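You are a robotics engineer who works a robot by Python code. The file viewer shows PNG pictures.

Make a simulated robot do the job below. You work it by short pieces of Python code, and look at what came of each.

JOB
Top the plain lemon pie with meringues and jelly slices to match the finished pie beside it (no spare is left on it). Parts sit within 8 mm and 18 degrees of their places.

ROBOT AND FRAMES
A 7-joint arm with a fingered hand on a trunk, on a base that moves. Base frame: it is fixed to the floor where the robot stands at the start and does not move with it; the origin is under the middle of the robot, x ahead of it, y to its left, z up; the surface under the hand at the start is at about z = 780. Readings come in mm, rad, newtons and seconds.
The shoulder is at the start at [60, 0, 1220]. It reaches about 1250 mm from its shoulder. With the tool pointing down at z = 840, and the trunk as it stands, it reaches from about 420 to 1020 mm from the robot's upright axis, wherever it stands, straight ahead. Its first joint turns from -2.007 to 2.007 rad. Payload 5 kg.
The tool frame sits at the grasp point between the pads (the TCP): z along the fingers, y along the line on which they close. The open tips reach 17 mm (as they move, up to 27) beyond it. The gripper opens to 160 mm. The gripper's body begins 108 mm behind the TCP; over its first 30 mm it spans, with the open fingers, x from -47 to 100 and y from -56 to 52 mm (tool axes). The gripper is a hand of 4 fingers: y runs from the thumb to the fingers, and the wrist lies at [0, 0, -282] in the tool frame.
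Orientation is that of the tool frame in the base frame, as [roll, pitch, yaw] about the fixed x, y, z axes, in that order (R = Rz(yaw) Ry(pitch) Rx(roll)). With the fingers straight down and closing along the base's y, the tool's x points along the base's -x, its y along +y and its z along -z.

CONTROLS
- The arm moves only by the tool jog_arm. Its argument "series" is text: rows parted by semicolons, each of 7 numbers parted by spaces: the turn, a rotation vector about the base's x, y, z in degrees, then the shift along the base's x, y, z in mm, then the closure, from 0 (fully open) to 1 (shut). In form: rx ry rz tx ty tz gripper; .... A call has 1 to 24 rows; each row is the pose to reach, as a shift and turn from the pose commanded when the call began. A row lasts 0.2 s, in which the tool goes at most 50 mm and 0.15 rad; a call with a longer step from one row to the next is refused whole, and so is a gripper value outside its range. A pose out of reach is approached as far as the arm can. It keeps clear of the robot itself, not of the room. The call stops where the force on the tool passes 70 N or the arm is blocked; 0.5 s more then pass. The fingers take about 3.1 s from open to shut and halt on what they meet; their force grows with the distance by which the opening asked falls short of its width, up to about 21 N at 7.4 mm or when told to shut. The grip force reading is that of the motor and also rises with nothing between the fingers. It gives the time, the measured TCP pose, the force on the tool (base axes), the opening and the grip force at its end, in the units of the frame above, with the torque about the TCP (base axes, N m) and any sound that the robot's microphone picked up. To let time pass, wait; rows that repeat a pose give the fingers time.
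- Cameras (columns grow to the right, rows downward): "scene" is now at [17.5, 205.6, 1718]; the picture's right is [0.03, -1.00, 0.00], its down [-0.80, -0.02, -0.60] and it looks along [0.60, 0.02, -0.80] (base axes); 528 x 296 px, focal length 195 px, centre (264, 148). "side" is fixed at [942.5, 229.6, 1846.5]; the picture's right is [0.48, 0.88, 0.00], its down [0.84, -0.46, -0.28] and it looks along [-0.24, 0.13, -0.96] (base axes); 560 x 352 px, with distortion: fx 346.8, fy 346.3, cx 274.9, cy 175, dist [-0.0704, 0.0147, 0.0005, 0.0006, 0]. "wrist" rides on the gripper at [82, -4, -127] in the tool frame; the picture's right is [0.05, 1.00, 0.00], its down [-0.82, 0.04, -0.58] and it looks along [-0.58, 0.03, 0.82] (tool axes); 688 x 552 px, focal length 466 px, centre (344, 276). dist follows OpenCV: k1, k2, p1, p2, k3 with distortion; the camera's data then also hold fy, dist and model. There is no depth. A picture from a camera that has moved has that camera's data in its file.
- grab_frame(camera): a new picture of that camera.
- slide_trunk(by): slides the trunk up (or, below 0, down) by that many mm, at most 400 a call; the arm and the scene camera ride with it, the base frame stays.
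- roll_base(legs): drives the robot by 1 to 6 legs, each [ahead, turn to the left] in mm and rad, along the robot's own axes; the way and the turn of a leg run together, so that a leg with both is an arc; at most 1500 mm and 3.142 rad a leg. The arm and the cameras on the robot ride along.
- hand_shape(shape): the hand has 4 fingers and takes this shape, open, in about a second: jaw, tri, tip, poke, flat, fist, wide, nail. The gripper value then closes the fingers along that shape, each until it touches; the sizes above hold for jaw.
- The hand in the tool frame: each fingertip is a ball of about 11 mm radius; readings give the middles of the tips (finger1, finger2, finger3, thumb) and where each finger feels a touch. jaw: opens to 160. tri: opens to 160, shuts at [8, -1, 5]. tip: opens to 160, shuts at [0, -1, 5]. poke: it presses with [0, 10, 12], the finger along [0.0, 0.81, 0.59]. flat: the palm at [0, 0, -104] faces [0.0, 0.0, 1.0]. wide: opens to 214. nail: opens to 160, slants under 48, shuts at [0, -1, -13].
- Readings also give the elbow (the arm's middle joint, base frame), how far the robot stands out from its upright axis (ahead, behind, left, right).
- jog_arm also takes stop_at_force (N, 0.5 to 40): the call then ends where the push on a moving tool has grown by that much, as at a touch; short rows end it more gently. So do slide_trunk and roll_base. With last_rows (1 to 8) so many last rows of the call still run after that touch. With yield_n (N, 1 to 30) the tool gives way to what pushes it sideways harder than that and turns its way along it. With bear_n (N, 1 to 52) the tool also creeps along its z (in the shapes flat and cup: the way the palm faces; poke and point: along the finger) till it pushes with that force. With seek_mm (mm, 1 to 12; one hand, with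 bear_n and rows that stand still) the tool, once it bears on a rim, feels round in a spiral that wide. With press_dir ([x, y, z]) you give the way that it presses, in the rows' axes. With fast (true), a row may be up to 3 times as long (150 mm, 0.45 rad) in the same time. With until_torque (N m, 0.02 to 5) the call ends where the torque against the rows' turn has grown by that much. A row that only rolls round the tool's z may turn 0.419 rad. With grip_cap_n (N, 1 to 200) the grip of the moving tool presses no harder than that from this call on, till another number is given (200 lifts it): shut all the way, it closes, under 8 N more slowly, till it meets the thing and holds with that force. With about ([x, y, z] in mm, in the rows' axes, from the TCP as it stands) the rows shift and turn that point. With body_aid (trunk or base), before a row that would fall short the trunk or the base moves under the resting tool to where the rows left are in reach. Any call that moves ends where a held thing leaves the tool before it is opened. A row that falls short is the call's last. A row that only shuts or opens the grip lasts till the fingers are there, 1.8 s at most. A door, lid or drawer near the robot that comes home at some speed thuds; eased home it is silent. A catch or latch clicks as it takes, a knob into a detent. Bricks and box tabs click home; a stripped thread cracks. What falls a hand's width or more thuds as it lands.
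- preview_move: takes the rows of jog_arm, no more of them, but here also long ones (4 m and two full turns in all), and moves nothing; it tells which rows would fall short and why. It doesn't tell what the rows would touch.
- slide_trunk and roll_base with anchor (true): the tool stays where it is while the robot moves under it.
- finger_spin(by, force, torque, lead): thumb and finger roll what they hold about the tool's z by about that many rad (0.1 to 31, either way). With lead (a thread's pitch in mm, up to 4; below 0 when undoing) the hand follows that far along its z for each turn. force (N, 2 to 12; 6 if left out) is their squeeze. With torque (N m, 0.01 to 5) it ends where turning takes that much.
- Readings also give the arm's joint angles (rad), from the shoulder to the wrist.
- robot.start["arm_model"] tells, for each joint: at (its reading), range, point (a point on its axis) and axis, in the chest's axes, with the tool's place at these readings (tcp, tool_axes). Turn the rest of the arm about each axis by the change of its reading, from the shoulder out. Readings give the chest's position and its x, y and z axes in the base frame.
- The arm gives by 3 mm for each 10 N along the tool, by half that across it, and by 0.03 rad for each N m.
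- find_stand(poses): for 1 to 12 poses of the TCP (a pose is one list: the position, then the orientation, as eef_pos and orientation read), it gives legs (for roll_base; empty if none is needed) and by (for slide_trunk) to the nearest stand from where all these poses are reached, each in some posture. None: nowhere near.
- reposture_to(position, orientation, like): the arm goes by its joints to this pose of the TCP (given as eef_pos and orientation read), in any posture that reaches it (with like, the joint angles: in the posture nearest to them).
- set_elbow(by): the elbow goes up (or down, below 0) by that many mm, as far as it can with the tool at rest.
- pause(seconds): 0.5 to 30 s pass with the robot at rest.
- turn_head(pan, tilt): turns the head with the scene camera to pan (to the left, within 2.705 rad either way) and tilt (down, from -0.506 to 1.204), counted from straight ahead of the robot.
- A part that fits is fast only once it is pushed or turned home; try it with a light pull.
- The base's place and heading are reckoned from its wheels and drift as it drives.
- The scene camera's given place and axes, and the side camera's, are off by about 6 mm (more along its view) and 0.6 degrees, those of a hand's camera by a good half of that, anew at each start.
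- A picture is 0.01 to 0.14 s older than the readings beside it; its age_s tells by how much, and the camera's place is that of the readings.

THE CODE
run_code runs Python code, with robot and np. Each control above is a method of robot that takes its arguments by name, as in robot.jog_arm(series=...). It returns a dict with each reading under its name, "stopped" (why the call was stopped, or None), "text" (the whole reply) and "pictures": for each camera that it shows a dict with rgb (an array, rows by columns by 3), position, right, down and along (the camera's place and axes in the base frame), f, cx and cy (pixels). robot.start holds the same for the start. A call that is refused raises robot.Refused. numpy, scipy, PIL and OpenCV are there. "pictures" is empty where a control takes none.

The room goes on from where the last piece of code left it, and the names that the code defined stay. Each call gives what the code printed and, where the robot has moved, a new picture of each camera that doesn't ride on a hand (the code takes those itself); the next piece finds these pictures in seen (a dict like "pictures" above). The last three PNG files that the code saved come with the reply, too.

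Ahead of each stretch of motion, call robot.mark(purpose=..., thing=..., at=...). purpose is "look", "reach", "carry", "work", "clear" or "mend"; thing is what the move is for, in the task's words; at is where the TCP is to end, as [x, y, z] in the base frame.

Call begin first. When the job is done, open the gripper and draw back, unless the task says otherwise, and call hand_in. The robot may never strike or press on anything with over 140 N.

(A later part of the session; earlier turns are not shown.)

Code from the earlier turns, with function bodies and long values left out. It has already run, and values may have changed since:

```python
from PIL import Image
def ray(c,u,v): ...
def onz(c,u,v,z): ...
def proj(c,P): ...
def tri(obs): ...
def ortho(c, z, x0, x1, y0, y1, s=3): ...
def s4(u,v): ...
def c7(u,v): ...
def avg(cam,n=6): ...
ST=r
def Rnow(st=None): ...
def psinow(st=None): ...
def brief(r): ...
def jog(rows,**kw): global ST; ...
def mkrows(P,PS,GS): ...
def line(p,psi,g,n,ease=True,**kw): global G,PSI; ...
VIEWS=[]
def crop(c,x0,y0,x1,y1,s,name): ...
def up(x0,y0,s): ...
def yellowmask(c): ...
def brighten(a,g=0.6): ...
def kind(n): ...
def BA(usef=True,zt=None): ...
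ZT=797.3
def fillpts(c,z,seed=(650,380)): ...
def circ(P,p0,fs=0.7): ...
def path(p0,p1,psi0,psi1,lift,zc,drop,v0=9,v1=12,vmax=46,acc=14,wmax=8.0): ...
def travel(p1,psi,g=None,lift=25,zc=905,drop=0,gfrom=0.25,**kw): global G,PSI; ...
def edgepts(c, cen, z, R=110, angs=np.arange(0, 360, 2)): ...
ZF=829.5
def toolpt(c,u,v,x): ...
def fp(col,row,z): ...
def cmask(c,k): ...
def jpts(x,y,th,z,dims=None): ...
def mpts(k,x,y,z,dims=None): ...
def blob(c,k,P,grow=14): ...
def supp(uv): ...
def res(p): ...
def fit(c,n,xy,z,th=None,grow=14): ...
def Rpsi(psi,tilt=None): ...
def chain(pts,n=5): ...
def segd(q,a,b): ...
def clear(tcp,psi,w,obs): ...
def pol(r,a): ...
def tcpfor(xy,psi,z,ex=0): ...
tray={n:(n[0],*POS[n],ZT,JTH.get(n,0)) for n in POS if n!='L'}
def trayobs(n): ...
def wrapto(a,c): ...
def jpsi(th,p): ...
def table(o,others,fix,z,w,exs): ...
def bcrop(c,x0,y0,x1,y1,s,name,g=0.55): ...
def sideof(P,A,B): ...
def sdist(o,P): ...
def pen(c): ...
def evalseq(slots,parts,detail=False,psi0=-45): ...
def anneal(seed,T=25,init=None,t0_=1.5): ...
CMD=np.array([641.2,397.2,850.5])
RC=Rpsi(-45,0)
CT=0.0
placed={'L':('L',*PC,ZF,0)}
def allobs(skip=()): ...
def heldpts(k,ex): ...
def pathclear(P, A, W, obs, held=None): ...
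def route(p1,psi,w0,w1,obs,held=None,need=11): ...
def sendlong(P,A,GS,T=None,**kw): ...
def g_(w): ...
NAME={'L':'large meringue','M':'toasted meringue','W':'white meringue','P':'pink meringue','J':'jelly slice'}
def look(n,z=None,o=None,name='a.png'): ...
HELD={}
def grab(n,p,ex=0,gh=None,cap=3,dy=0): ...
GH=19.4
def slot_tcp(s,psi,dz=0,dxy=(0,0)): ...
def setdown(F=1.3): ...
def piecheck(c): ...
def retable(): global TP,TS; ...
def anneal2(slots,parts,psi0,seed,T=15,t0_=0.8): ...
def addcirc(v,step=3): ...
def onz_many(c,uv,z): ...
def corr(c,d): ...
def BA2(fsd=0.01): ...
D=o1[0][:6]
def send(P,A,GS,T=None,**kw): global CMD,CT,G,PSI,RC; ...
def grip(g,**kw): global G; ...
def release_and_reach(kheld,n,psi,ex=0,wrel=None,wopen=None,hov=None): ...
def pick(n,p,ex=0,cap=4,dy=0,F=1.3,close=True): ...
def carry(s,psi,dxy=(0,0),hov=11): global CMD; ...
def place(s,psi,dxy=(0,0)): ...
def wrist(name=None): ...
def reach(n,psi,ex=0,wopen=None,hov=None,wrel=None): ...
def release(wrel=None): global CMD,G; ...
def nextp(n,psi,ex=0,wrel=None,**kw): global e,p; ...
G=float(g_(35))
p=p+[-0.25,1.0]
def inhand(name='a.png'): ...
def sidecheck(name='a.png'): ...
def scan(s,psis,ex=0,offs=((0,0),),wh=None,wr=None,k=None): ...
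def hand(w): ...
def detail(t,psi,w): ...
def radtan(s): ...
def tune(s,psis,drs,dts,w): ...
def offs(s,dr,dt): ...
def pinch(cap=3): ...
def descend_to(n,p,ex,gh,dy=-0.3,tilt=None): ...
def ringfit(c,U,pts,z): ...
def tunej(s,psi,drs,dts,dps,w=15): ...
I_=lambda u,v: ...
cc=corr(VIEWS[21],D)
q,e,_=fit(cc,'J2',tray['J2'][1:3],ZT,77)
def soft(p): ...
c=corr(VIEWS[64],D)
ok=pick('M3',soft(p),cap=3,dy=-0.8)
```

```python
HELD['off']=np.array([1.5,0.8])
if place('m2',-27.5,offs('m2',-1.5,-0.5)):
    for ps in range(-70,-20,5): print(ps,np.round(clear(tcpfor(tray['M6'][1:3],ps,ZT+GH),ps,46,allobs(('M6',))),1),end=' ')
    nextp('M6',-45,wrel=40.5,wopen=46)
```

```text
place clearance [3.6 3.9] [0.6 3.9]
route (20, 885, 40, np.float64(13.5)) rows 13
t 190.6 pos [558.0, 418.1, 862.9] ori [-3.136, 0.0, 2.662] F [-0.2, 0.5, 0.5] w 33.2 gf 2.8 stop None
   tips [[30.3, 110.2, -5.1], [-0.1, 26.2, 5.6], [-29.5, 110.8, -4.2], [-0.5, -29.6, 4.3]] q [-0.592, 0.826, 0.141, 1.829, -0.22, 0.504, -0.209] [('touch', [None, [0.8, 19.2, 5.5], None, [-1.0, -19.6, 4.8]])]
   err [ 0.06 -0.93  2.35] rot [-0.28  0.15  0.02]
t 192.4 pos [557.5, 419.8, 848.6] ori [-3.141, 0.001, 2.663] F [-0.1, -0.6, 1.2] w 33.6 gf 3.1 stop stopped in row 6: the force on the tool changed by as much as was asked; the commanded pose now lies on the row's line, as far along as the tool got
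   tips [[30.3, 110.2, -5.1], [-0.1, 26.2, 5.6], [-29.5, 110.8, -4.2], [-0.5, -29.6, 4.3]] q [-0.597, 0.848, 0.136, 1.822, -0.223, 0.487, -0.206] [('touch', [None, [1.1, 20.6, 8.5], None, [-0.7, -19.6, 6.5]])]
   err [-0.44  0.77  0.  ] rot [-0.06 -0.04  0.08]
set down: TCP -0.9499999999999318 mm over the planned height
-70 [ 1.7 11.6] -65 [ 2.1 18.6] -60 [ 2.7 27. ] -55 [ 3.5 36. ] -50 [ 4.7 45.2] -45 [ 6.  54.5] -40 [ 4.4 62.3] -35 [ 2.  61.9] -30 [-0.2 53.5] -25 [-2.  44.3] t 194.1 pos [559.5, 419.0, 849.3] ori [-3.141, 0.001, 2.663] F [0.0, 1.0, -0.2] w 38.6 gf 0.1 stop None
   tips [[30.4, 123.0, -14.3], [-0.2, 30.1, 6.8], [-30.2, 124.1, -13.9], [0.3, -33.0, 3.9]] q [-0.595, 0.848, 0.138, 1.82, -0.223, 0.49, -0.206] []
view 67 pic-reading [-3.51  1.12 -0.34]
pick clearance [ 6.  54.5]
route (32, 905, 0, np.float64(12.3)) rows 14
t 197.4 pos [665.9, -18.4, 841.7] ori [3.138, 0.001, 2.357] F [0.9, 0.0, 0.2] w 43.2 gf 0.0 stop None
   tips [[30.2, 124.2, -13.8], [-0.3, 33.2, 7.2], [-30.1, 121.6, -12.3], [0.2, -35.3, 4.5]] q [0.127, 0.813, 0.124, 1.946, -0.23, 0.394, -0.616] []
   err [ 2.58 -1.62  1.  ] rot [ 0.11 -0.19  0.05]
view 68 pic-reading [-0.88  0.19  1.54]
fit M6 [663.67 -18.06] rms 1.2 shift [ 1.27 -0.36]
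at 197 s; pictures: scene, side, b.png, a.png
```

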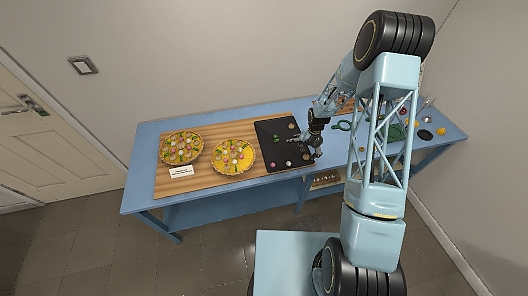

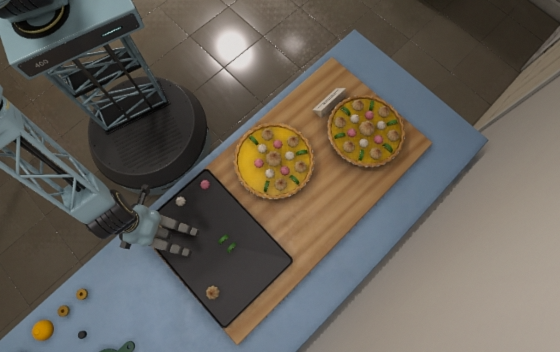

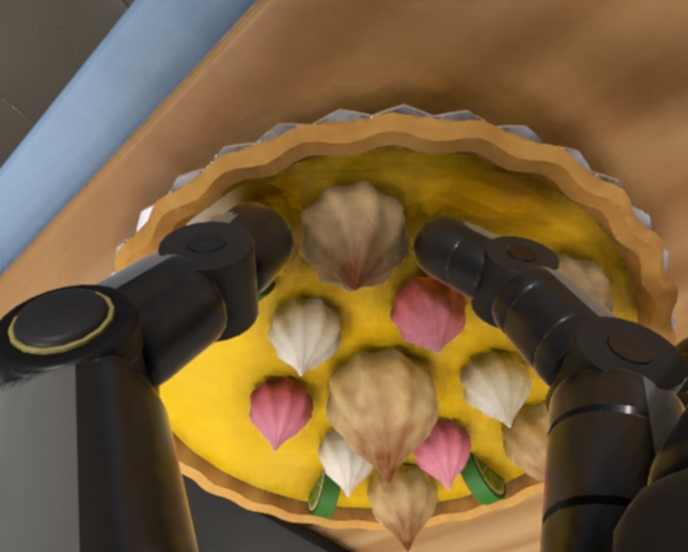

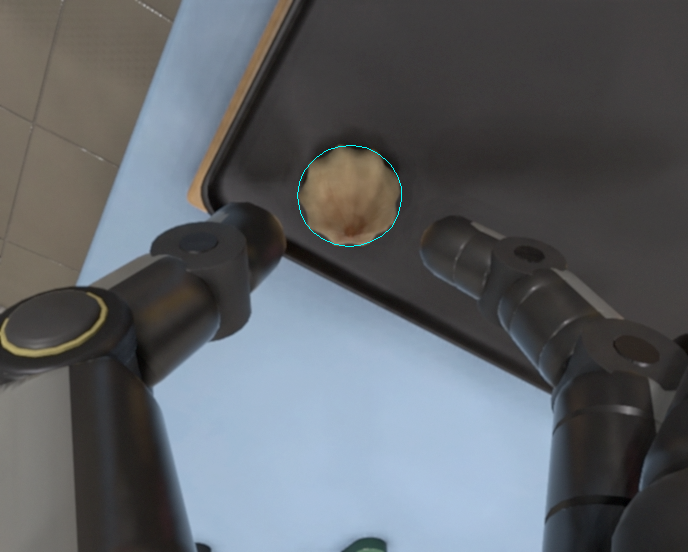

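```python
ok=pick('M6',soft(p),cap=3,dy=-0.3)
if ok: tune('m4',range(-100,-78),(0,-1.5),(-1,0,1),40)
```

```text
clearance [ 6.  54.6]
t 199.4 pos [662.5, -17.3, 816.3] ori [3.138, 0.003, 2.357] F [-0.5, 1.0, 0.9] w 43.7 gf 0.0 stop stopped in row 8: the force on the tool changed by as much as was asked; the commanded pose now lies on the row's line, as far along as the tool got
   tips [[30.2, 124.2, -13.8], [-0.3, 33.2, 7.2], [-30.1, 121.6, -12.3], [0.6, -35.2, 4.4]] q [0.117, 0.855, 0.108, 1.943, -0.237, 0.354, -0.607] [('touch', [None, [2.0, 31.6, 19.5], None, None])]
   err [-0.75 -0.58  0.  ] rot [ 0.02 -0.27  0.05]
touch at -0.4 over plan
t 200.1 pos [662.6, -17.3, 816.8] ori [3.138, 0.003, 2.357] F [-1.1, -0.2, 2.3] w 30.6 gf 2.9 stop None
   tips [[30.2, 124.2, -13.8], [-0.1, 28.1, 6.7], [-30.1, 124.7, -14.8], [0.1, -29.6, 4.8]] q [0.115, 0.853, 0.108, 1.943, -0.237, 0.356, -0.607] [('touch', [None, [1.3, 20.8, 11.3], None, [1.8, -20.3, 6.9]])]
view 69 pic-reading [ 0.08 -0.82  1.53]
in hand: offset (unturned axes) [-0.36  1.06] turn 0 rms 3.0
pinch ok True
(0, -1) -92 [(3.0, 'rim', 'F'), (3.6, 'j5', 'F'), (6.5, 's4', 'T')]
(0, 0) -92 [(2.7, 'rim', 'F'), (3.1, 'j5', 'F'), (6.3, 's4', 'T')]
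(0, 1) -92 [(2.4, 'rim', 'F'), (2.5, 'j5', 'F'), (6.1, 's4', 'T')]
(-1.5, -1) -94 [(3.4, 'rim', 'F'), (3.7, 'j5', 'F'), (3.9, 's4', 'T')]
(-1.5, 0) -94 [(3.1, 'rim', 'F'), (3.2, 'j5', 'F'), (3.8, 's4', 'T')]
(-1.5, 1) -95 [(2.6, 'rim', 'F'), (3.1, 'j5', 'F'), (3.1, 's4', 'T')]
at 200 s; pictures: scene, side, c.png
```

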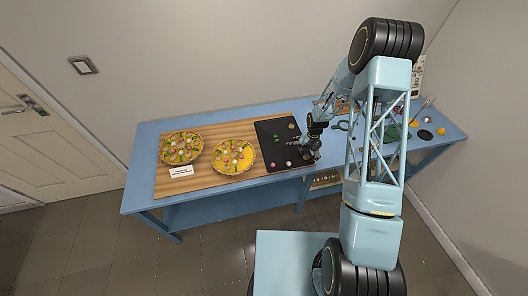

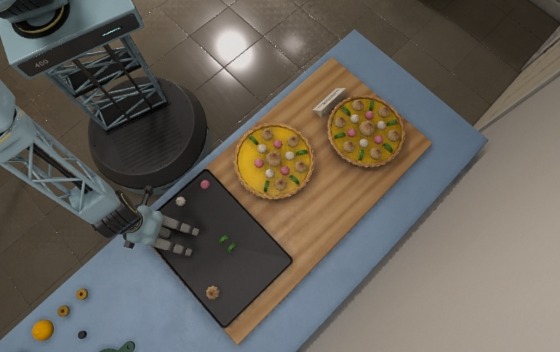

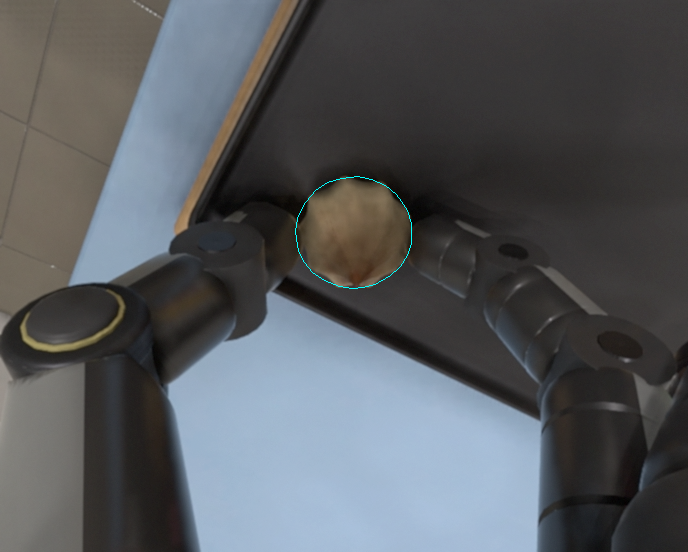

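```python
if place('m4',-93.5,offs('m4',-1.5,0)):
    for ps in range(-135,-85,5): print(ps,np.round(clear(tcpfor(tray['M2'][1:3],ps,ZT+GH),ps,46,allobs(('M2',))),1),end=' ')
    nextp('M2',-95,wrel=40.5,wopen=47)
```

```text
place clearance [ 3.9 17.4] [ 2.  17.4]
route (20, 885, 12, np.float64(11.4)) rows 11
t 203.0 pos [664.0, 316.6, 860.0] ori [-3.138, -0.001, 1.515] F [0.2, 0.5, -0.2] w 32.0 gf 2.9 stop None
   tips [[30.2, 111.2, -3.7], [0.5, 27.2, 6.6], [-29.8, 113.4, -4.7], [0.0, -30.0, 4.4]] q [-0.553, 0.86, -0.096, 1.74, 0.141, 0.55, 0.426] [('touch', [None, [0.7, 18.3, 6.9], None, [1.3, -19.1, 6.0]])]
   err [-0.03  0.14  0.25] rot [0.07 0.2  0.3 ]
t 204.8 pos [664.3, 317.4, 849.3] ori [-3.14, 0.001, 1.51] F [-0.5, -0.1, 0.4] w 32.0 gf 3.0 stop stopped in row 6: the force on the tool changed by as much as was asked; the commanded pose now lies on the row's line, as far along as the tool got
   tips [[30.2, 111.2, -3.7], [0.5, 27.2, 6.6], [-29.8, 113.4, -4.7], [0.0, -30.0, 4.4]] q [-0.553, 0.88, -0.094, 1.733, 0.145, 0.538, 0.431] [('touch', [None, [0.6, 19.5, 9.2], None, [0.6, -19.3, 6.3]])]
   err [0.27 0.94 0.  ] rot [-0.05  0.09  0.02]
set down: TCP 0.5499999999999545 mm over the planned height
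-135 [ 3.2 27.5] -130 [ 4.6 21.2] -125 [ 6.2 15. ] -120 [ 7.9 10.2] -115 [9.8 8.7] -110 [12.1 10. ] -105 [14.5 11.6] -100 [17.2 12.9] -95 [20.1 13.7] -90 [22.9 10.5] t 206.5 pos [662.1, 317.4, 849.4] ori [-3.14, 0.001, 1.51] F [0.0, 0.3, -0.6] w 39.9 gf 0.0 stop None
   tips [[30.3, 123.8, -13.8], [0.0, 31.1, 6.4], [-30.0, 120.9, -11.2], [-0.5, -32.3, 5.1]] q [-0.553, 0.878, -0.094, 1.737, 0.145, 0.536, 0.433] []
view 70 pic-reading [-0.38  0.04 -0.14]
pick clearance [19.9 13.7]
route (32, 905, 0, np.float64(14.6)) rows 12
t 209.4 pos [904.4, 53.3, 839.6] ori [-3.141, -0.003, 1.484] F [-0.2, -0.3, -0.4] w 45.8 gf 0.1 stop None
   tips [[29.6, 125.1, -14.6], [-0.4, 33.6, 6.3], [-29.9, 122.6, -13.2], [-0.3, -34.7, 4.3]] q [-0.106, 1.134, -0.084, 1.159, 0.103, 0.85, 0.091] []
   err [ 1.05 -0.75 -1.1 ] rot [0.17 0.02 0.03]
view 71 pic-reading [ 0.57 -1.04 -0.76]
fit M2 [902.56  54.62] rms 1.2 shift [0.51 0.46]
at 209 s; pictures: scene, side, b.png, a.png
```

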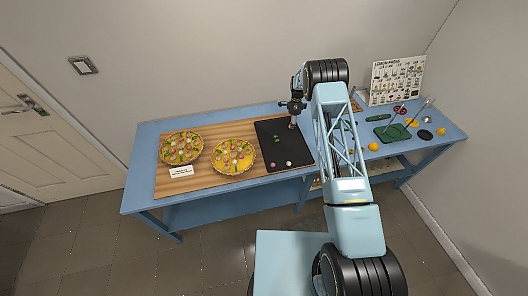

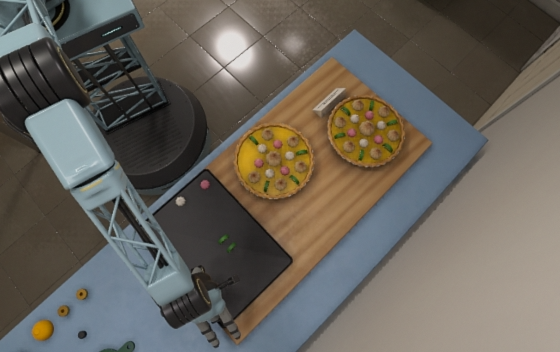

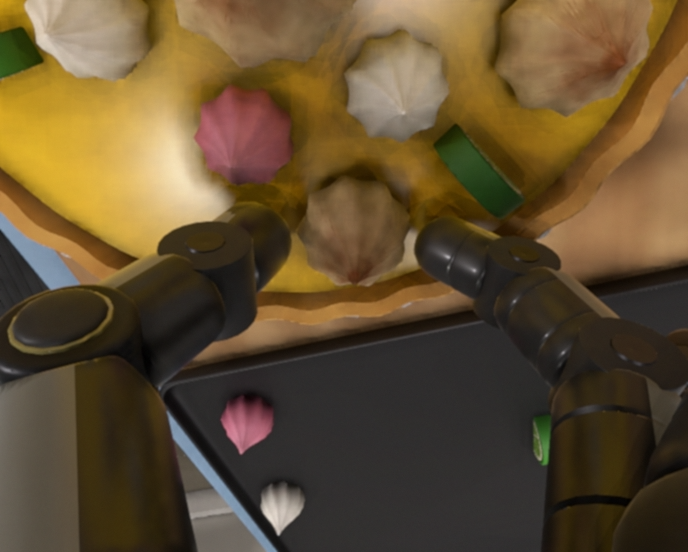

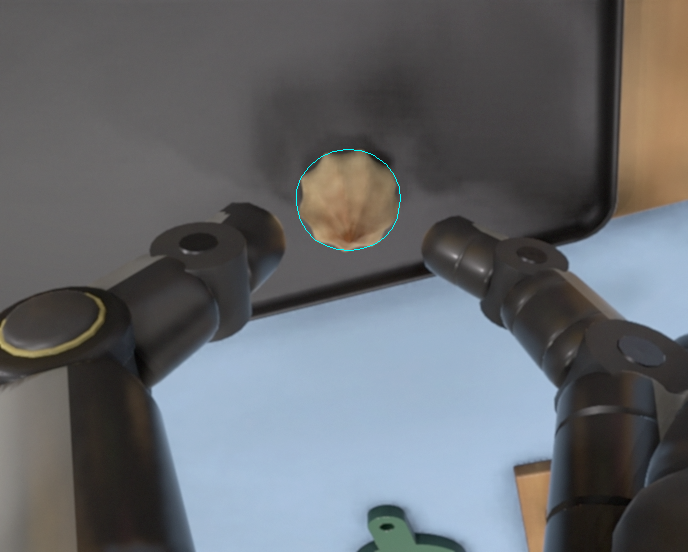

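```python
ok=pick('M2',soft(p),cap=3,dy=-0.6)
placed['m4']=('M',placed['m4'][1]-0.7,placed['m4'][2]+0.8,ZF,0)
if ok: tune('m3',range(-128,-104),(0,-1.5),(-1,0,1),40)
```

```text
clearance [20.6 13.4]
t 211.4 pos [901.7, 56.1, 816.4] ori [-3.141, -0.001, 1.484] F [0.1, -0.3, 1.0] w 46.4 gf 0.0 stop stopped in row 8: the force on the tool changed by as much as was asked; the commanded pose now lies on the row's line, as far along as the tool got
   tips [[29.6, 125.1, -14.6], [-0.4, 33.6, 6.3], [-29.9, 122.6, -13.2], [1.0, -35.7, 4.4]] q [-0.108, 1.162, -0.082, 1.159, 0.103, 0.822, 0.093] [('touch', [None, None, None, [-0.1, -39.8, 19.6]])]
   err [-0.99  1.44  0.  ] rot [0.06 0.03 0.03]
touch at -0.3 over plan
t 212.7 pos [901.7, 56.1, 816.4] ori [-3.141, -0.001, 1.484] F [0.4, -0.8, 0.6] w 35.6 gf 3.2 stop None
   tips [[29.6, 114.9, -7.0], [-0.9, 26.6, 5.8], [-29.9, 115.1, -8.0], [0.2, -30.3, 4.2]] q [-0.108, 1.162, -0.082, 1.159, 0.103, 0.822, 0.093] [('touch', [None, [0.6, 18.1, 6.3], None, [0.2, -22.4, 7.2]])]
view 72 pic-reading [-0.05 -1.29  0.37]
in hand: offset (unturned axes) [1.05 0.72] turn 0 rms 2.0
pinch ok True
(0, -1) -115 [(1.1, 'j3', 'T'), (1.5, 'rim', 'T'), (3.4, 'm4', 'I')]
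(0, 0) -115 [(1.8, 'j3', 'T'), (1.8, 'rim', 'T'), (4.0, 'm4', 'I')]
(0, 1) -116 [(2.1, 'j3', 'T'), (2.5, 'rim', 'T'), (4.4, 'm4', 'I')]
(-1.5, -1) -114 [(0.7, 'j3', 'T'), (2.2, 'j5', 'I'), (2.4, 'rim', 'T')]
(-1.5, 0) -114 [(1.4, 'j3', 'T'), (2.3, 'j5', 'I'), (2.7, 'rim', 'T')]
(-1.5, 1) -114 [(2.2, 'j3', 'T'), (2.4, 'j5', 'I'), (2.9, 'rim', 'T')]
at 213 s; pictures: scene, side, c.png
```

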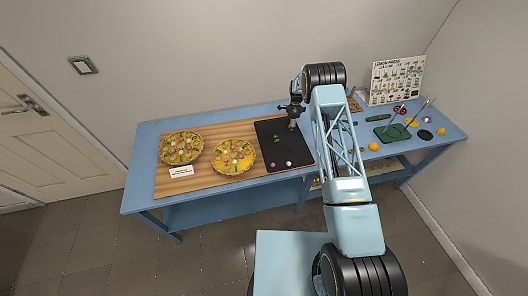

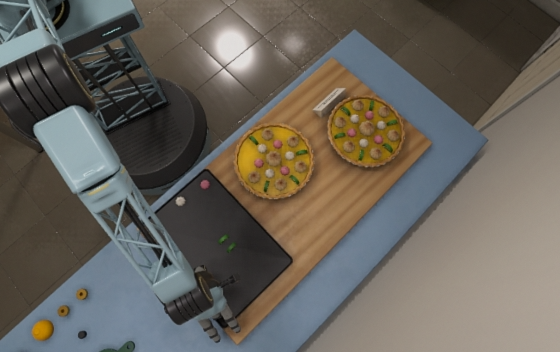

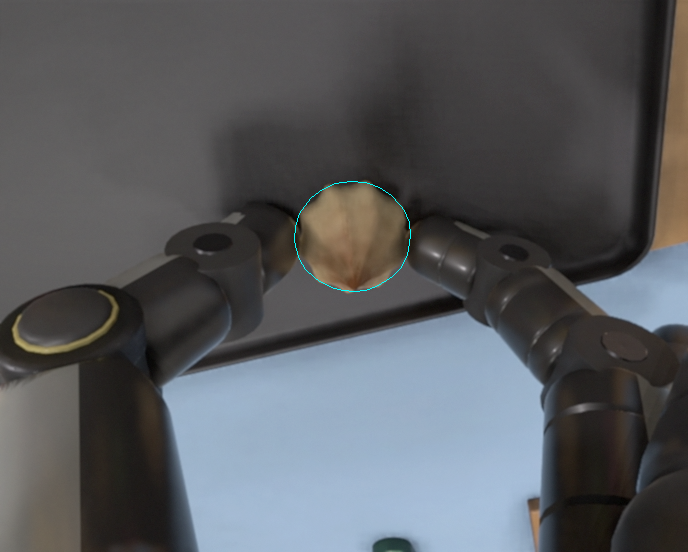

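```python
for ps in (-114,-115,-116,-117): print(ps,detail(slot_tcp('m3',ps,0,offs('m3',-1,0.8)),ps,40))
for v in (37,38,54,55,65,66):
    c=corr(VIEWS[v],D);out=[]
    for n in ('J4','J5'):
        q,e,_=fit(c,n,tray[n][1:3],ZT,tray[n][4]);out.append((q,round(e,1)))
    print(v,out)
def trydet(n,psi,gh,ex,w,dy,other):
    t=tcpfor(tray[n][1:3],psi,ZT+gh,ex);t[:2]+=dy*Rpsi(psi).as_matrix()[:2,1]
    Hh=hand(w)[0];P=Hh[:,:3]@Rpsi(psi).as_matrix().T+t
    d1=sdist(tray[n],P)-Hh[:,3];d2=sdist(tray[other],P)-Hh[:,3]
    return 'target F %.1f T %.1f other %.1f  h F %.1f T %.1f'%(d1[:10].min(),d1[10:].min(),d2.min(),P[0,2]-ZT,P[10,2]-ZT)
for TILT in (0,6):
    for gh in (23,25):
        for ex in (3,5):
            print(TILT,gh,ex,trydet('J4',-74.6,gh,ex,16,-3,'J5'),'|',trydet('J5',-65,gh,ex,16,0,'J4'))
TILT=0.0
```

```text
-114 [(2.3, 'j3', 'T'), (2.4, 'rim', 'T'), (2.8, 'j5', 'I')]
-115 [(1.9, 'j3', 'T'), (2.9, 'rim', 'T'), (4.4, 'j5', 'I')]
-116 [(1.4, 'j3', 'T'), (3.3, 'rim', 'T'), (4.8, 'm4', 'I')]
-117 [(1.0, 'j3', 'T'), (3.7, 'rim', 'T'), (4.7, 'm4', 'I')]
37 [(array([780.04, 150.66, -79.2 ]), 32.1), (array([812.9 , 159.02, -68.83]), 0.8)]
38 [(array([780.24, 149.41, -77.34]), 12.7), (array([813.83, 158.93, -67.58]), 0.9)]
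54 [(array([778.86, 149.27, -79.17]), 1.6), (array([812.26, 158.88, -69.  ]), 1.2)]
55 [(array([780.89, 149.27, -79.21]), 1.4), (array([814.27, 158.91, -69.13]), 1.3)]
65 [(array([780.66, 150.66, -77.05]), 25.2), (array([814.22, 160.1 , -68.  ]), 1.1)]
66 [(array([780.35, 149.26, -77.03]), 14.3), (array([814.07, 158.97, -67.95]), 0.8)]
0 23 3 target F 0.3 T 4.4 other -2.1  h F 16.5 T 18.0 | target F 3.3 T 1.4 other -1.8  h F 16.5 T 18.0
0 23 5 target F 0.3 T 4.4 other -1.8  h F 16.5 T 18.0 | target F 3.3 T 1.4 other -1.4  h F 16.5 T 18.0
0 25 3 target F 0.3 T 4.5 other -1.2  h F 18.5 T 20.0 | target F 3.3 T 1.6 other -1.5  h F 18.5 T 20.0
0 25 5 target F 0.3 T 4.6 other -0.9  h F 18.5 T 20.0 | target F 3.3 T 1.6 other -1.0  h F 18.5 T 20.0
6 23 3 target F 0.3 T 4.3 other -0.6  h F 18.4 T 15.9 | target F 3.3 T 1.3 other -3.6  h F 18.4 T 15.9
6 23 5 target F 0.4 T 4.3 other -0.2  h F 18.4 T 15.9 | target F 3.3 T 1.3 other -3.0  h F 18.4 T 15.9
6 25 3 target F 0.6 T 4.3 other 0.6  h F 20.4 T 17.9 | target F 3.5 T 1.3 other -2.5  h F 20.4 T 17.9
6 25 5 target F 0.7 T 4.3 other 1.0  h F 20.4 T 17.9 | target F 3.6 T 1.4 other -1.9  h F 20.4 T 17.9
at 213 s; pictures: none, as the robot has not moved
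```

```python
tray['J4']=('J',780.3,149.3,ZT,-78.5);tray['J5']=('J',813.7,158.9,ZT,-68.3)
def reach2(n,psi,ex,gh,wopen,dy,tilt,hov):
    global TILT
    o=tray[n];psi=wrapto(o[4],psi);wrel=160*(1-G)
    old=TILT;TILT=tilt
    p1=tcpfor(o[1:3],psi,ZT+gh+hov,ex);p1[:2]+=dy*Rpsi(psi).as_matrix()[:2,1]
    TILT=min(old,tilt)
    P,A,W=route(p1,psi,wrel,wopen,allobs(),need=8)
    TILT=tilt
    T=CT+(tilt-CT)*np.clip((np.arange(1,len(P)+1)/len(P)-0.3)/0.5,0,1)
    robot.mark(purpose='reach',thing=NAME[n[0]],at=list(map(float,p1-[0,0,hov])))
    return sendlong(P,A,g_(W),T)
if place('m3',-115,offs('m3',-1,0.8)):
    if release(40.5):
        r=reach2('J4',-78,5,24.5,16.5,-2.8,6.0,20)
        p,e=look('J4')
```

```text
place clearance [3.6 4.4] [0.8 4.4]
route (20, 885, 40, np.float64(18.8)) rows 14
t 216.2 pos [582.8, 337.8, 861.4] ori [-3.138, 0.0, 1.135] F [0.3, -0.2, -0.4] w 35.1 gf 2.8 stop None
   tips [[31.0, 111.1, -4.0], [-0.9, 26.6, 5.8], [-30.1, 110.0, -4.1], [0.2, -30.3, 4.2]] q [-0.696, 0.799, -0.157, 1.904, 0.26, 0.459, 0.787] [('touch', [None, [-0.4, 19.3, 5.9], None, [-0.3, -18.9, 4.4]])]
   err [-0.73  1.16  1.8 ] rot [0.09 0.19 0.03]
t 217.9 pos [582.9, 337.9, 847.9] ori [-3.139, 0.0, 1.135] F [-0.9, -0.1, 1.9] w 35.2 gf 2.3 stop stopped in row 6: the force on the tool changed by as much as was asked; the commanded pose now lies on the row's line, as far along as the tool got
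   tips [[31.0, 111.1, -4.0], [-0.9, 26.6, 5.8], [-30.1, 110.0, -4.1], [0.2, -30.3, 4.2]] q [-0.689, 0.82, -0.15, 1.901, 0.264, 0.442, 0.782] [('touch', [None, [-0.7, 21.3, 9.8], None, [0.4, -19.0, 4.9]])]
   err [-0.63  1.26  0.  ] rot [0.06 0.13 0.03]
set down: TCP -0.7000000000000455 mm over the planned height
t 219.2 pos [582.9, 337.9, 848.0] ori [-3.138, 0.0, 1.135] F [0.4, 0.4, 0.9] w 39.4 gf 0.1 stop None
   tips [[31.0, 111.1, -4.0], [0.3, 31.0, 6.3], [-30.1, 110.0, -4.1], [0.5, -32.7, 4.2]] q [-0.689, 0.82, -0.148, 1.901, 0.265, 0.442, 0.782] [('touch', [None, [0.5, 27.2, 18.5], None, [0.7, -36.8, 18.8]])]
view 73 pic-reading [ 1.46 -1.14  0.25]
route (32, 905, 0, np.float64(8.6)) rows 10
t 221.7 pos [778.1, 144.8, 842.1] ori [3.036, 0.002, 1.768] F [1.1, 0.3, -0.4] w 16.6 gf 0.0 stop None
   tips [[30.6, 121.6, -10.5], [-0.8, 18.3, 6.6], [-30.1, 123.2, -13.7], [0.6, -20.1, 4.1]] q [-0.195, 0.915, 0.007, 1.67, -0.017, 0.45, 0.019] []
   err [-1.17  0.81  0.3 ] rot [-0.1  -0.07 -0.2 ]
view 74 pic-reading [ 1.37 -0.23  0.17]
fit J4 [780.43 149.35 -77.29] rms 0.5 shift [0.13 0.05]
at 222 s; pictures: scene, side, b.png, a.png
```

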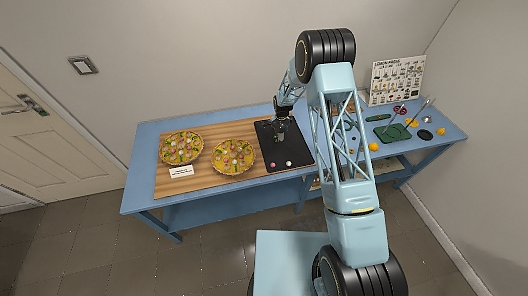

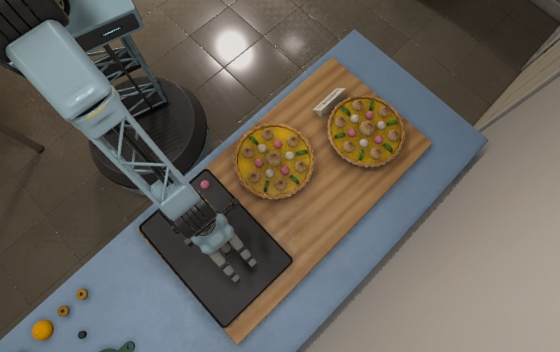

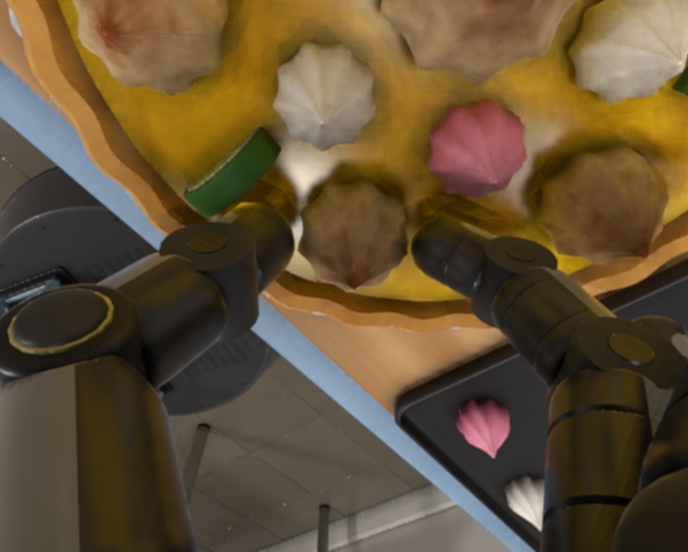

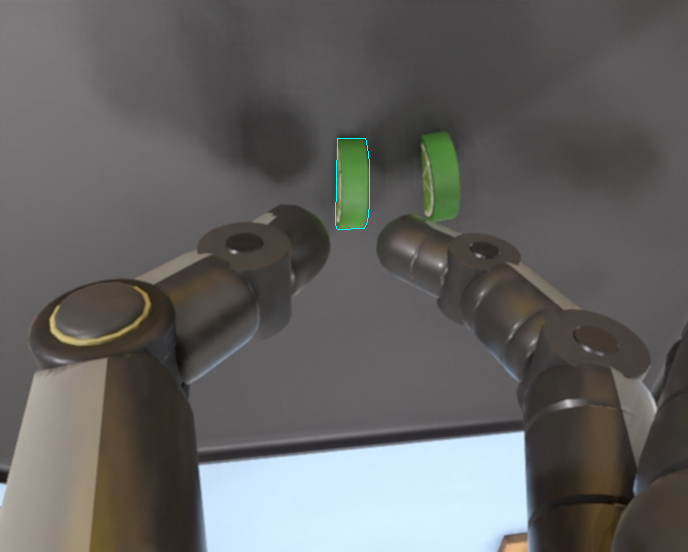

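```python
c=corr(VIEWS[-1],D)
q5,e5,_=fit(c,'J5',tray['J5'][1:3],ZT,tray['J5'][4]);print(q5,e5)
J4o=('J',*p[:2],ZT,p[2]);J5o=('J',*q5[:2],ZT,q5[2])
Rm=c['R'];Hh=hand(16)[0]
for gh in (24,25):
  for dy in (-1,0,1,2):
    t=np.r_[c['tcp'][:2]+dy*Rm[:2,1],ZT+gh];P=Hh[:,:3]@Rm.T+t
    d1=sdist(J4o,P)-Hh[:,3];d2=sdist(J5o,P)-Hh[:,3]
    print(gh,dy,'J4: F %.1f T %.1f  J5 %.1f'%(d1[:10].min(),d1[10:].min(),d2.min()),'slice centre in tool',Rm.T@(np.r_[p[:2],ZT+17]-t))
print(CMD,c['tcp'],c['tcp_pic'])
```

```text
[813.52 159.08 -67.44] 0.6117664751589316
24 -1 J4: F -1.5 T 6.3  J5 2.3 slice centre in tool [4.02 3.42 7.39]
24 0 J4: F -0.5 T 5.3  J5 1.4 slice centre in tool [4.02 2.43 7.29]
24 1 J4: F 0.5 T 4.3  J5 0.7 slice centre in tool [4.02 1.44 7.18]
24 2 J4: F 1.4 T 3.3  J5 -0.1 slice centre in tool [4.02 0.45 7.08]
25 -1 J4: F -1.3 T 6.3  J5 2.8 slice centre in tool [4.02 3.31 8.39]
25 0 J4: F -0.3 T 5.3  J5 2.0 slice centre in tool [4.02 2.32 8.28]
25 1 J4: F 0.7 T 4.3  J5 1.3 slice centre in tool [4.02 1.33 8.18]
25 2 J4: F 1.6 T 3.3  J5 0.6 slice centre in tool [4.02 0.34 8.07]
[779.04 144.15 841.89] [778.1 144.8 842.1] [779.47 144.57 842.27]
at 222 s; pictures: none, as the robot has not moved
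```

```python
t=np.r_[CMD[:2]+[1.3,-0.3],ZT+24.5]
zs=t[2]+np.array([15,10,6,3,1,0])
r=send([[t[0],t[1],z] for z in zs],[-77.5]*6,[G]*6,stop_at_force=1.2)
tray['J4']=J4o;tray['J5']=J5o
q,e=look('J4')
c=corr(VIEWS[-1],D);print(c['R'].T@(np.r_[q[:2],ZT+17]-c['tcp']))
bcrop(VIEWS[-1],260,120,500,320,4,'b.png',0.7)
```

```text
t 223.2 pos [779.3, 144.2, 822.0] ori [3.035, 0.004, 1.784] F [-0.1, -0.5, -0.7] w 18.5 gf 0.1 stop None
   tips [[29.9, 122.5, -13.2], [-0.4, 19.2, 5.8], [-29.9, 122.6, -12.7], [-0.6, -20.4, 3.7]] q [-0.19, 0.949, 0.012, 1.655, -0.024, 0.428, 0.003] []
   err [-1.04  0.35  0.2 ] rot [-0.2  -0.15 -0.28]
view 75 pic-reading [1.69 0.43 0.08]
fit J4 [779.7  149.64 -76.2 ] rms 0.8 shift [-0.74  0.29]
[5.25 0.72 7.81]
at 223 s; pictures: scene, side, a.png, b.png
```

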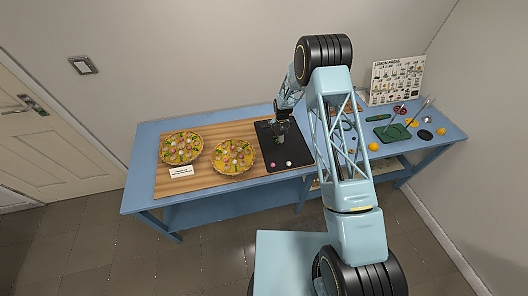

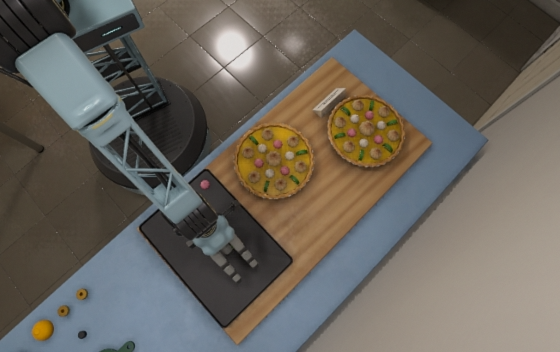

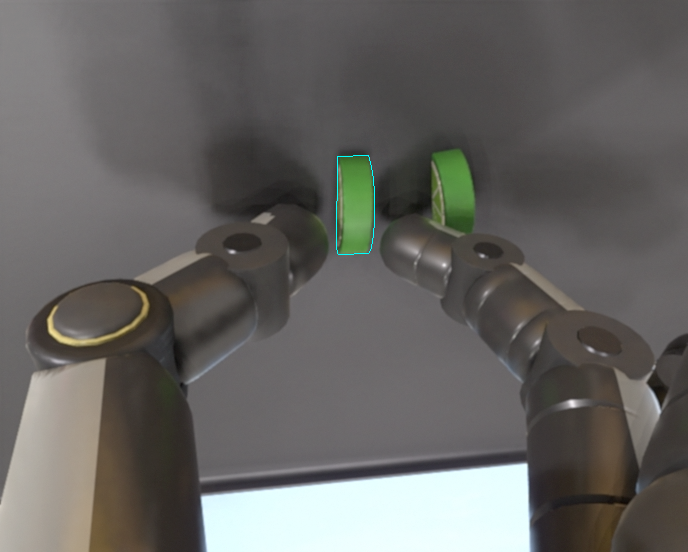

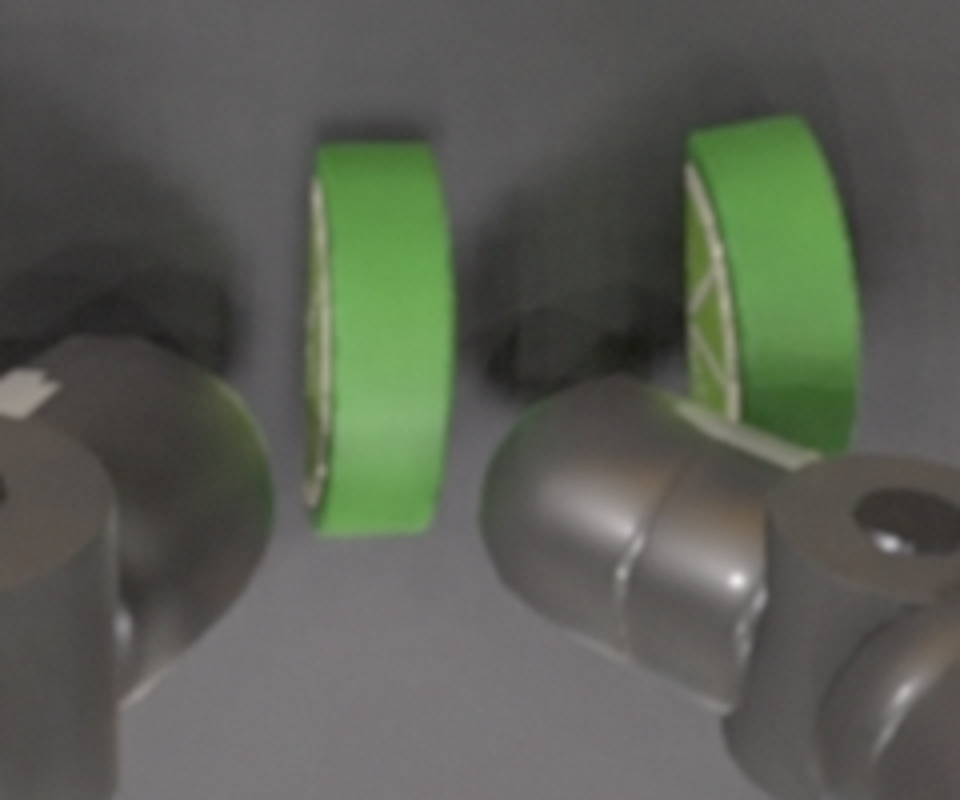

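```python
HELD.clear();HELD.update(n='J4',ex=5.3,gh=24.6)
ok=pinch(3)
bcrop(VIEWS[-1],260,120,500,320,4,'b.png',0.7)
```

```text
t 224.3 pos [779.4, 144.0, 822.1] ori [3.035, 0.004, 1.784] F [0.8, -0.4, 0.1] w 6.7 gf 3.3 stop None
   tips [[30.1, 118.5, -9.9], [-0.1, 13.9, 5.2], [-30.1, 117.4, -8.6], [-0.3, -15.5, 3.7]] q [-0.188, 0.949, 0.012, 1.656, -0.024, 0.428, 0.003] [('touch', [None, [-0.2, 5.2, 6.9], None, [-0.4, -5.8, 5.8]])]
view 76 pic-reading [1.63 0.46 0.07]
in hand: offset (unturned axes) [-0.15  2.39] turn 3.514473028726954 rms 1.4
pinch ok True
at 224 s; pictures: scene, side, c.png, b.png
```

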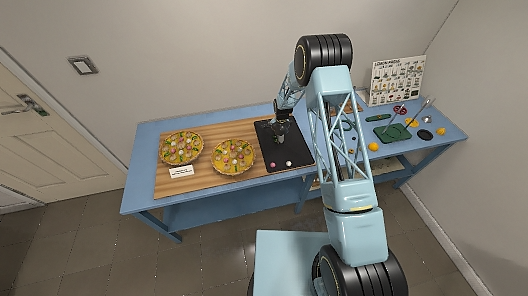

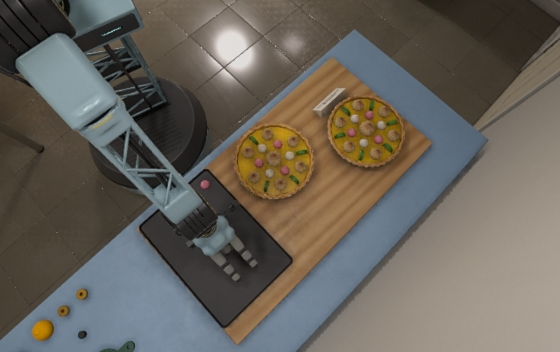

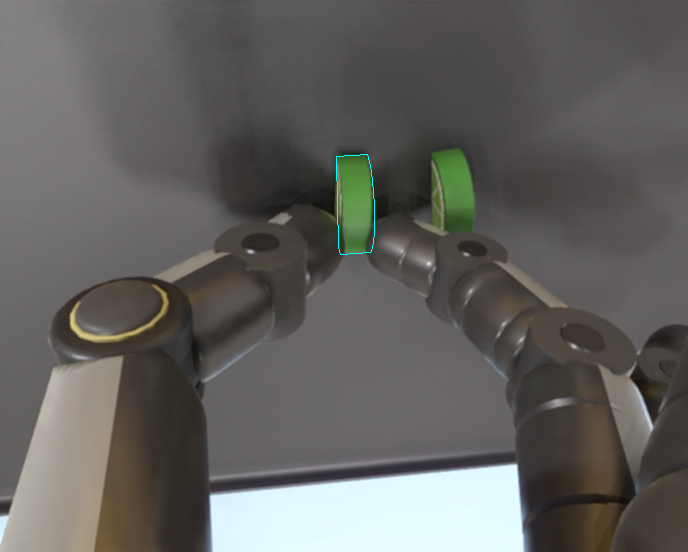

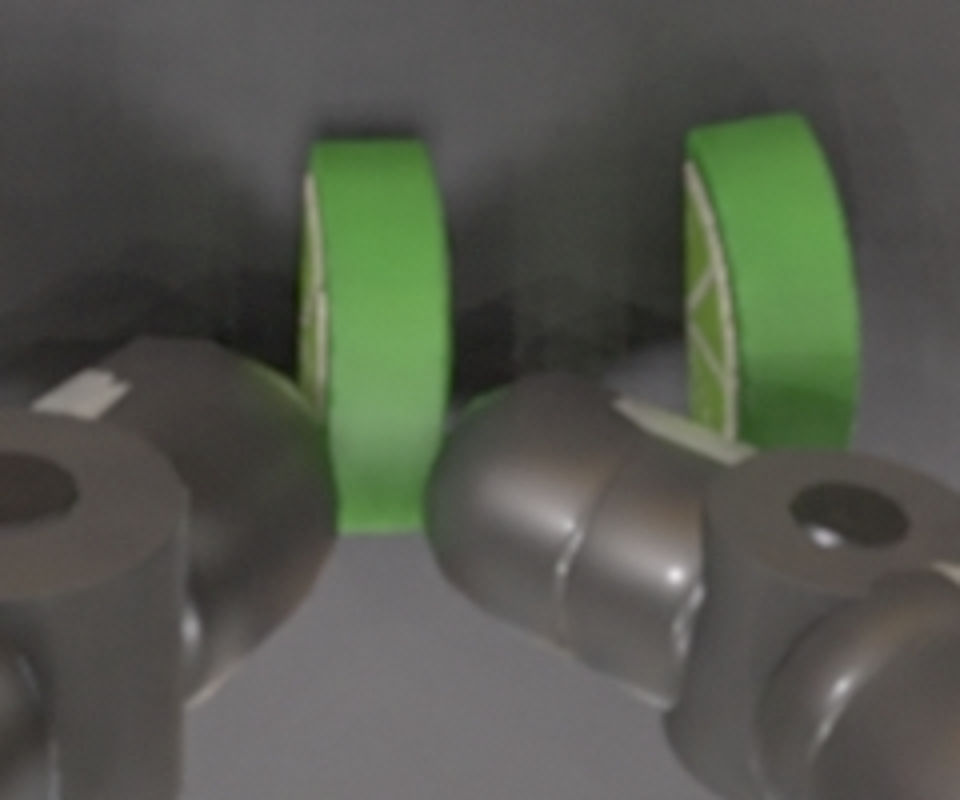

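```python
c=corr(VIEWS[73],D);c['position']=c['position']+(c['cmd']+c['tcp_pic']-2*c['tcp'])/3
a=ringfit(c,I_,[(330,181),(365,180),(398,200),(406,237),(395,270),(362,289),(325,280),(301,248),(304,210)],ZF+9)
b=ringfit(c,I_,[(592,149),(630,148),(660,175),(668,205),(630,262),(585,260),(550,238),(538,200),(555,165)],ZF+9)
print(a,b,placed['m3'],placed['m4'],piecheck(c))
placed['m3']=('M',*((a[:2]+placed['m3'][1:3])/2),ZF,0);placed['m4']=('M',*((b[:2]+placed['m4'][1:3])/2),ZF,0)
HELD['off']=np.array([-0.1,2.2]);HELD['dth']=2.0
tunej('j4',-104,(0,1),(-1,0,1),(-2,0,2,4),7)
```

```text
[583.52 337.22  20.11] [661.83 318.1   20.87] ('M', np.float64(582.5605243078163), np.float64(335.9297222094019), 829.5, 0) ('M', np.float64(663.1073537966912), np.float64(317.63135977170447), 829.5, 0) (array([639.79, 396.6 , 110.62]), 16)
(3.1, 1, 1, 4, [(3.1, 'm3', 'T'), (5.6, 'm4', 'F'), (6.2, 'rim', 'T')])
(2.6, 1, 1, 2, [(2.6, 'm3', 'T'), (6.0, 'm4', 'F'), (6.6, 'rim', 'T')])
(2.5, 0, 1, 4, [(2.5, 'm3', 'T'), (5.0, 'm4', 'F'), (7.0, 'rim', 'T')])
(2.4, 1, 0, 4, [(2.4, 'm3', 'T'), (6.0, 'rim', 'T'), (6.3, 'm4', 'F')])
(2.2, 1, 1, 0, [(2.2, 'm3', 'T'), (6.4, 'm4', 'F'), (7.1, 'rim', 'T')])
(2.0, 0, 1, 2, [(2.0, 'm3', 'T'), (5.4, 'm4', 'F'), (7.5, 'rim', 'T')])
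nominal [(0.8, 0, 0, 0, [(0.8, 'm3', 'T'), (6.5, 'm4', 'F'), (7.8, 'rim', 'T')])]
at 224 s; pictures: none, as the robot has not moved
```

```python
HELD['dth']=-2.0
r=carry('j4',-104,offs('j4',1,1.5),hov=15)
wrist('a.png')
```

```text
place clearance [ 3.1 20.8] [-0.3 20.8]
route (20, 885, 0, np.float64(11.1)) rows 8
t 225.7 pos [772.5, 149.3, 852.8] ori [3.039, -0.008, 1.769] F [-0.4, -1.4, 0.0] w 0.1 gf 3.5 stop stopped in row 5: the held thing left the tool; the commanded pose is now the measured one
   tips [[29.3, 124.7, -14.2], [0.5, 10.8, 6.4], [-30.8, 123.3, -13.5], [-0.2, -10.4, 5.0]] q [-0.197, 0.89, 0.014, 1.688, -0.014, 0.461, 0.021] []
   err [ 154.55 -155.84    0.  ] rot [ 0.46  0.12 23.16]
   RESYNC
view 77 pic-reading [-2.09  5.85  4.42]
at 226 s; pictures: scene, side, a.png
```

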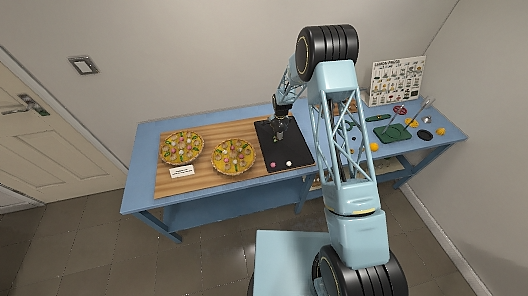

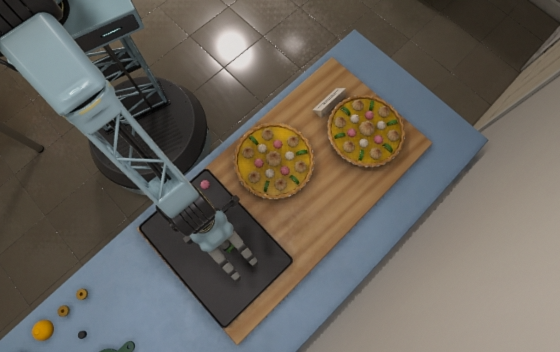

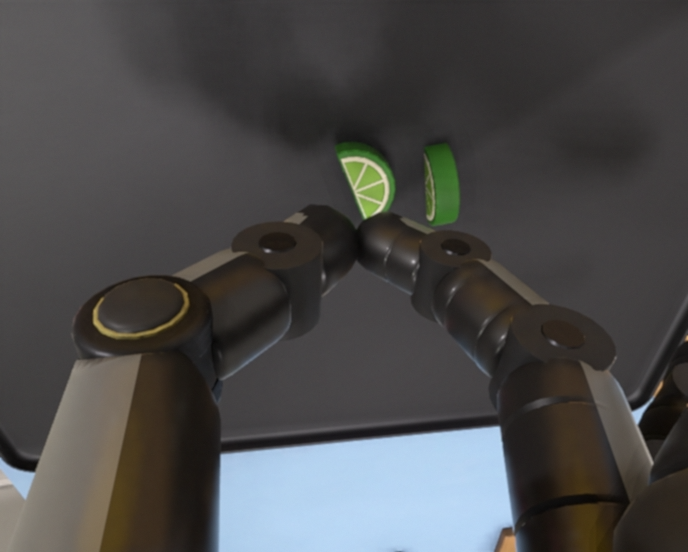

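```python
ST=robot.pause(seconds=0.5);brief(ST)
print('cmd',CMD)
RCs=RC;RC=Rnow()
c=corr(wrist(),D)
bcrop(VIEWS[-1],300,110,500,260,6,'a.png',0.7)
s=robot.grab_frame(camera='side')['pictures']['side']
Image.fromarray(s['rgb'][170:330,140:300]).resize((800,800),Image.BICUBIC).save('b.png')
```

```text
t 226.3 pos [770.8, 152.1, 853.2] ori [3.037, -0.003, 1.768] F [0.4, -0.3, -0.5] w 0.1 gf 3.3 stop None
   tips [[30.2, 115.3, -7.3], [0.1, 8.5, 5.8], [-29.9, 113.4, -6.1], [0.3, -10.6, 4.2]] q [-0.201, 0.89, 0.012, 1.689, -0.016, 0.457, 0.023] []
cmd [772.5 149.3 852.8]
view 78 pic-reading [ 0.01 -0.42  1.53]
at 226 s; pictures: scene, side, a.png, b.png
```

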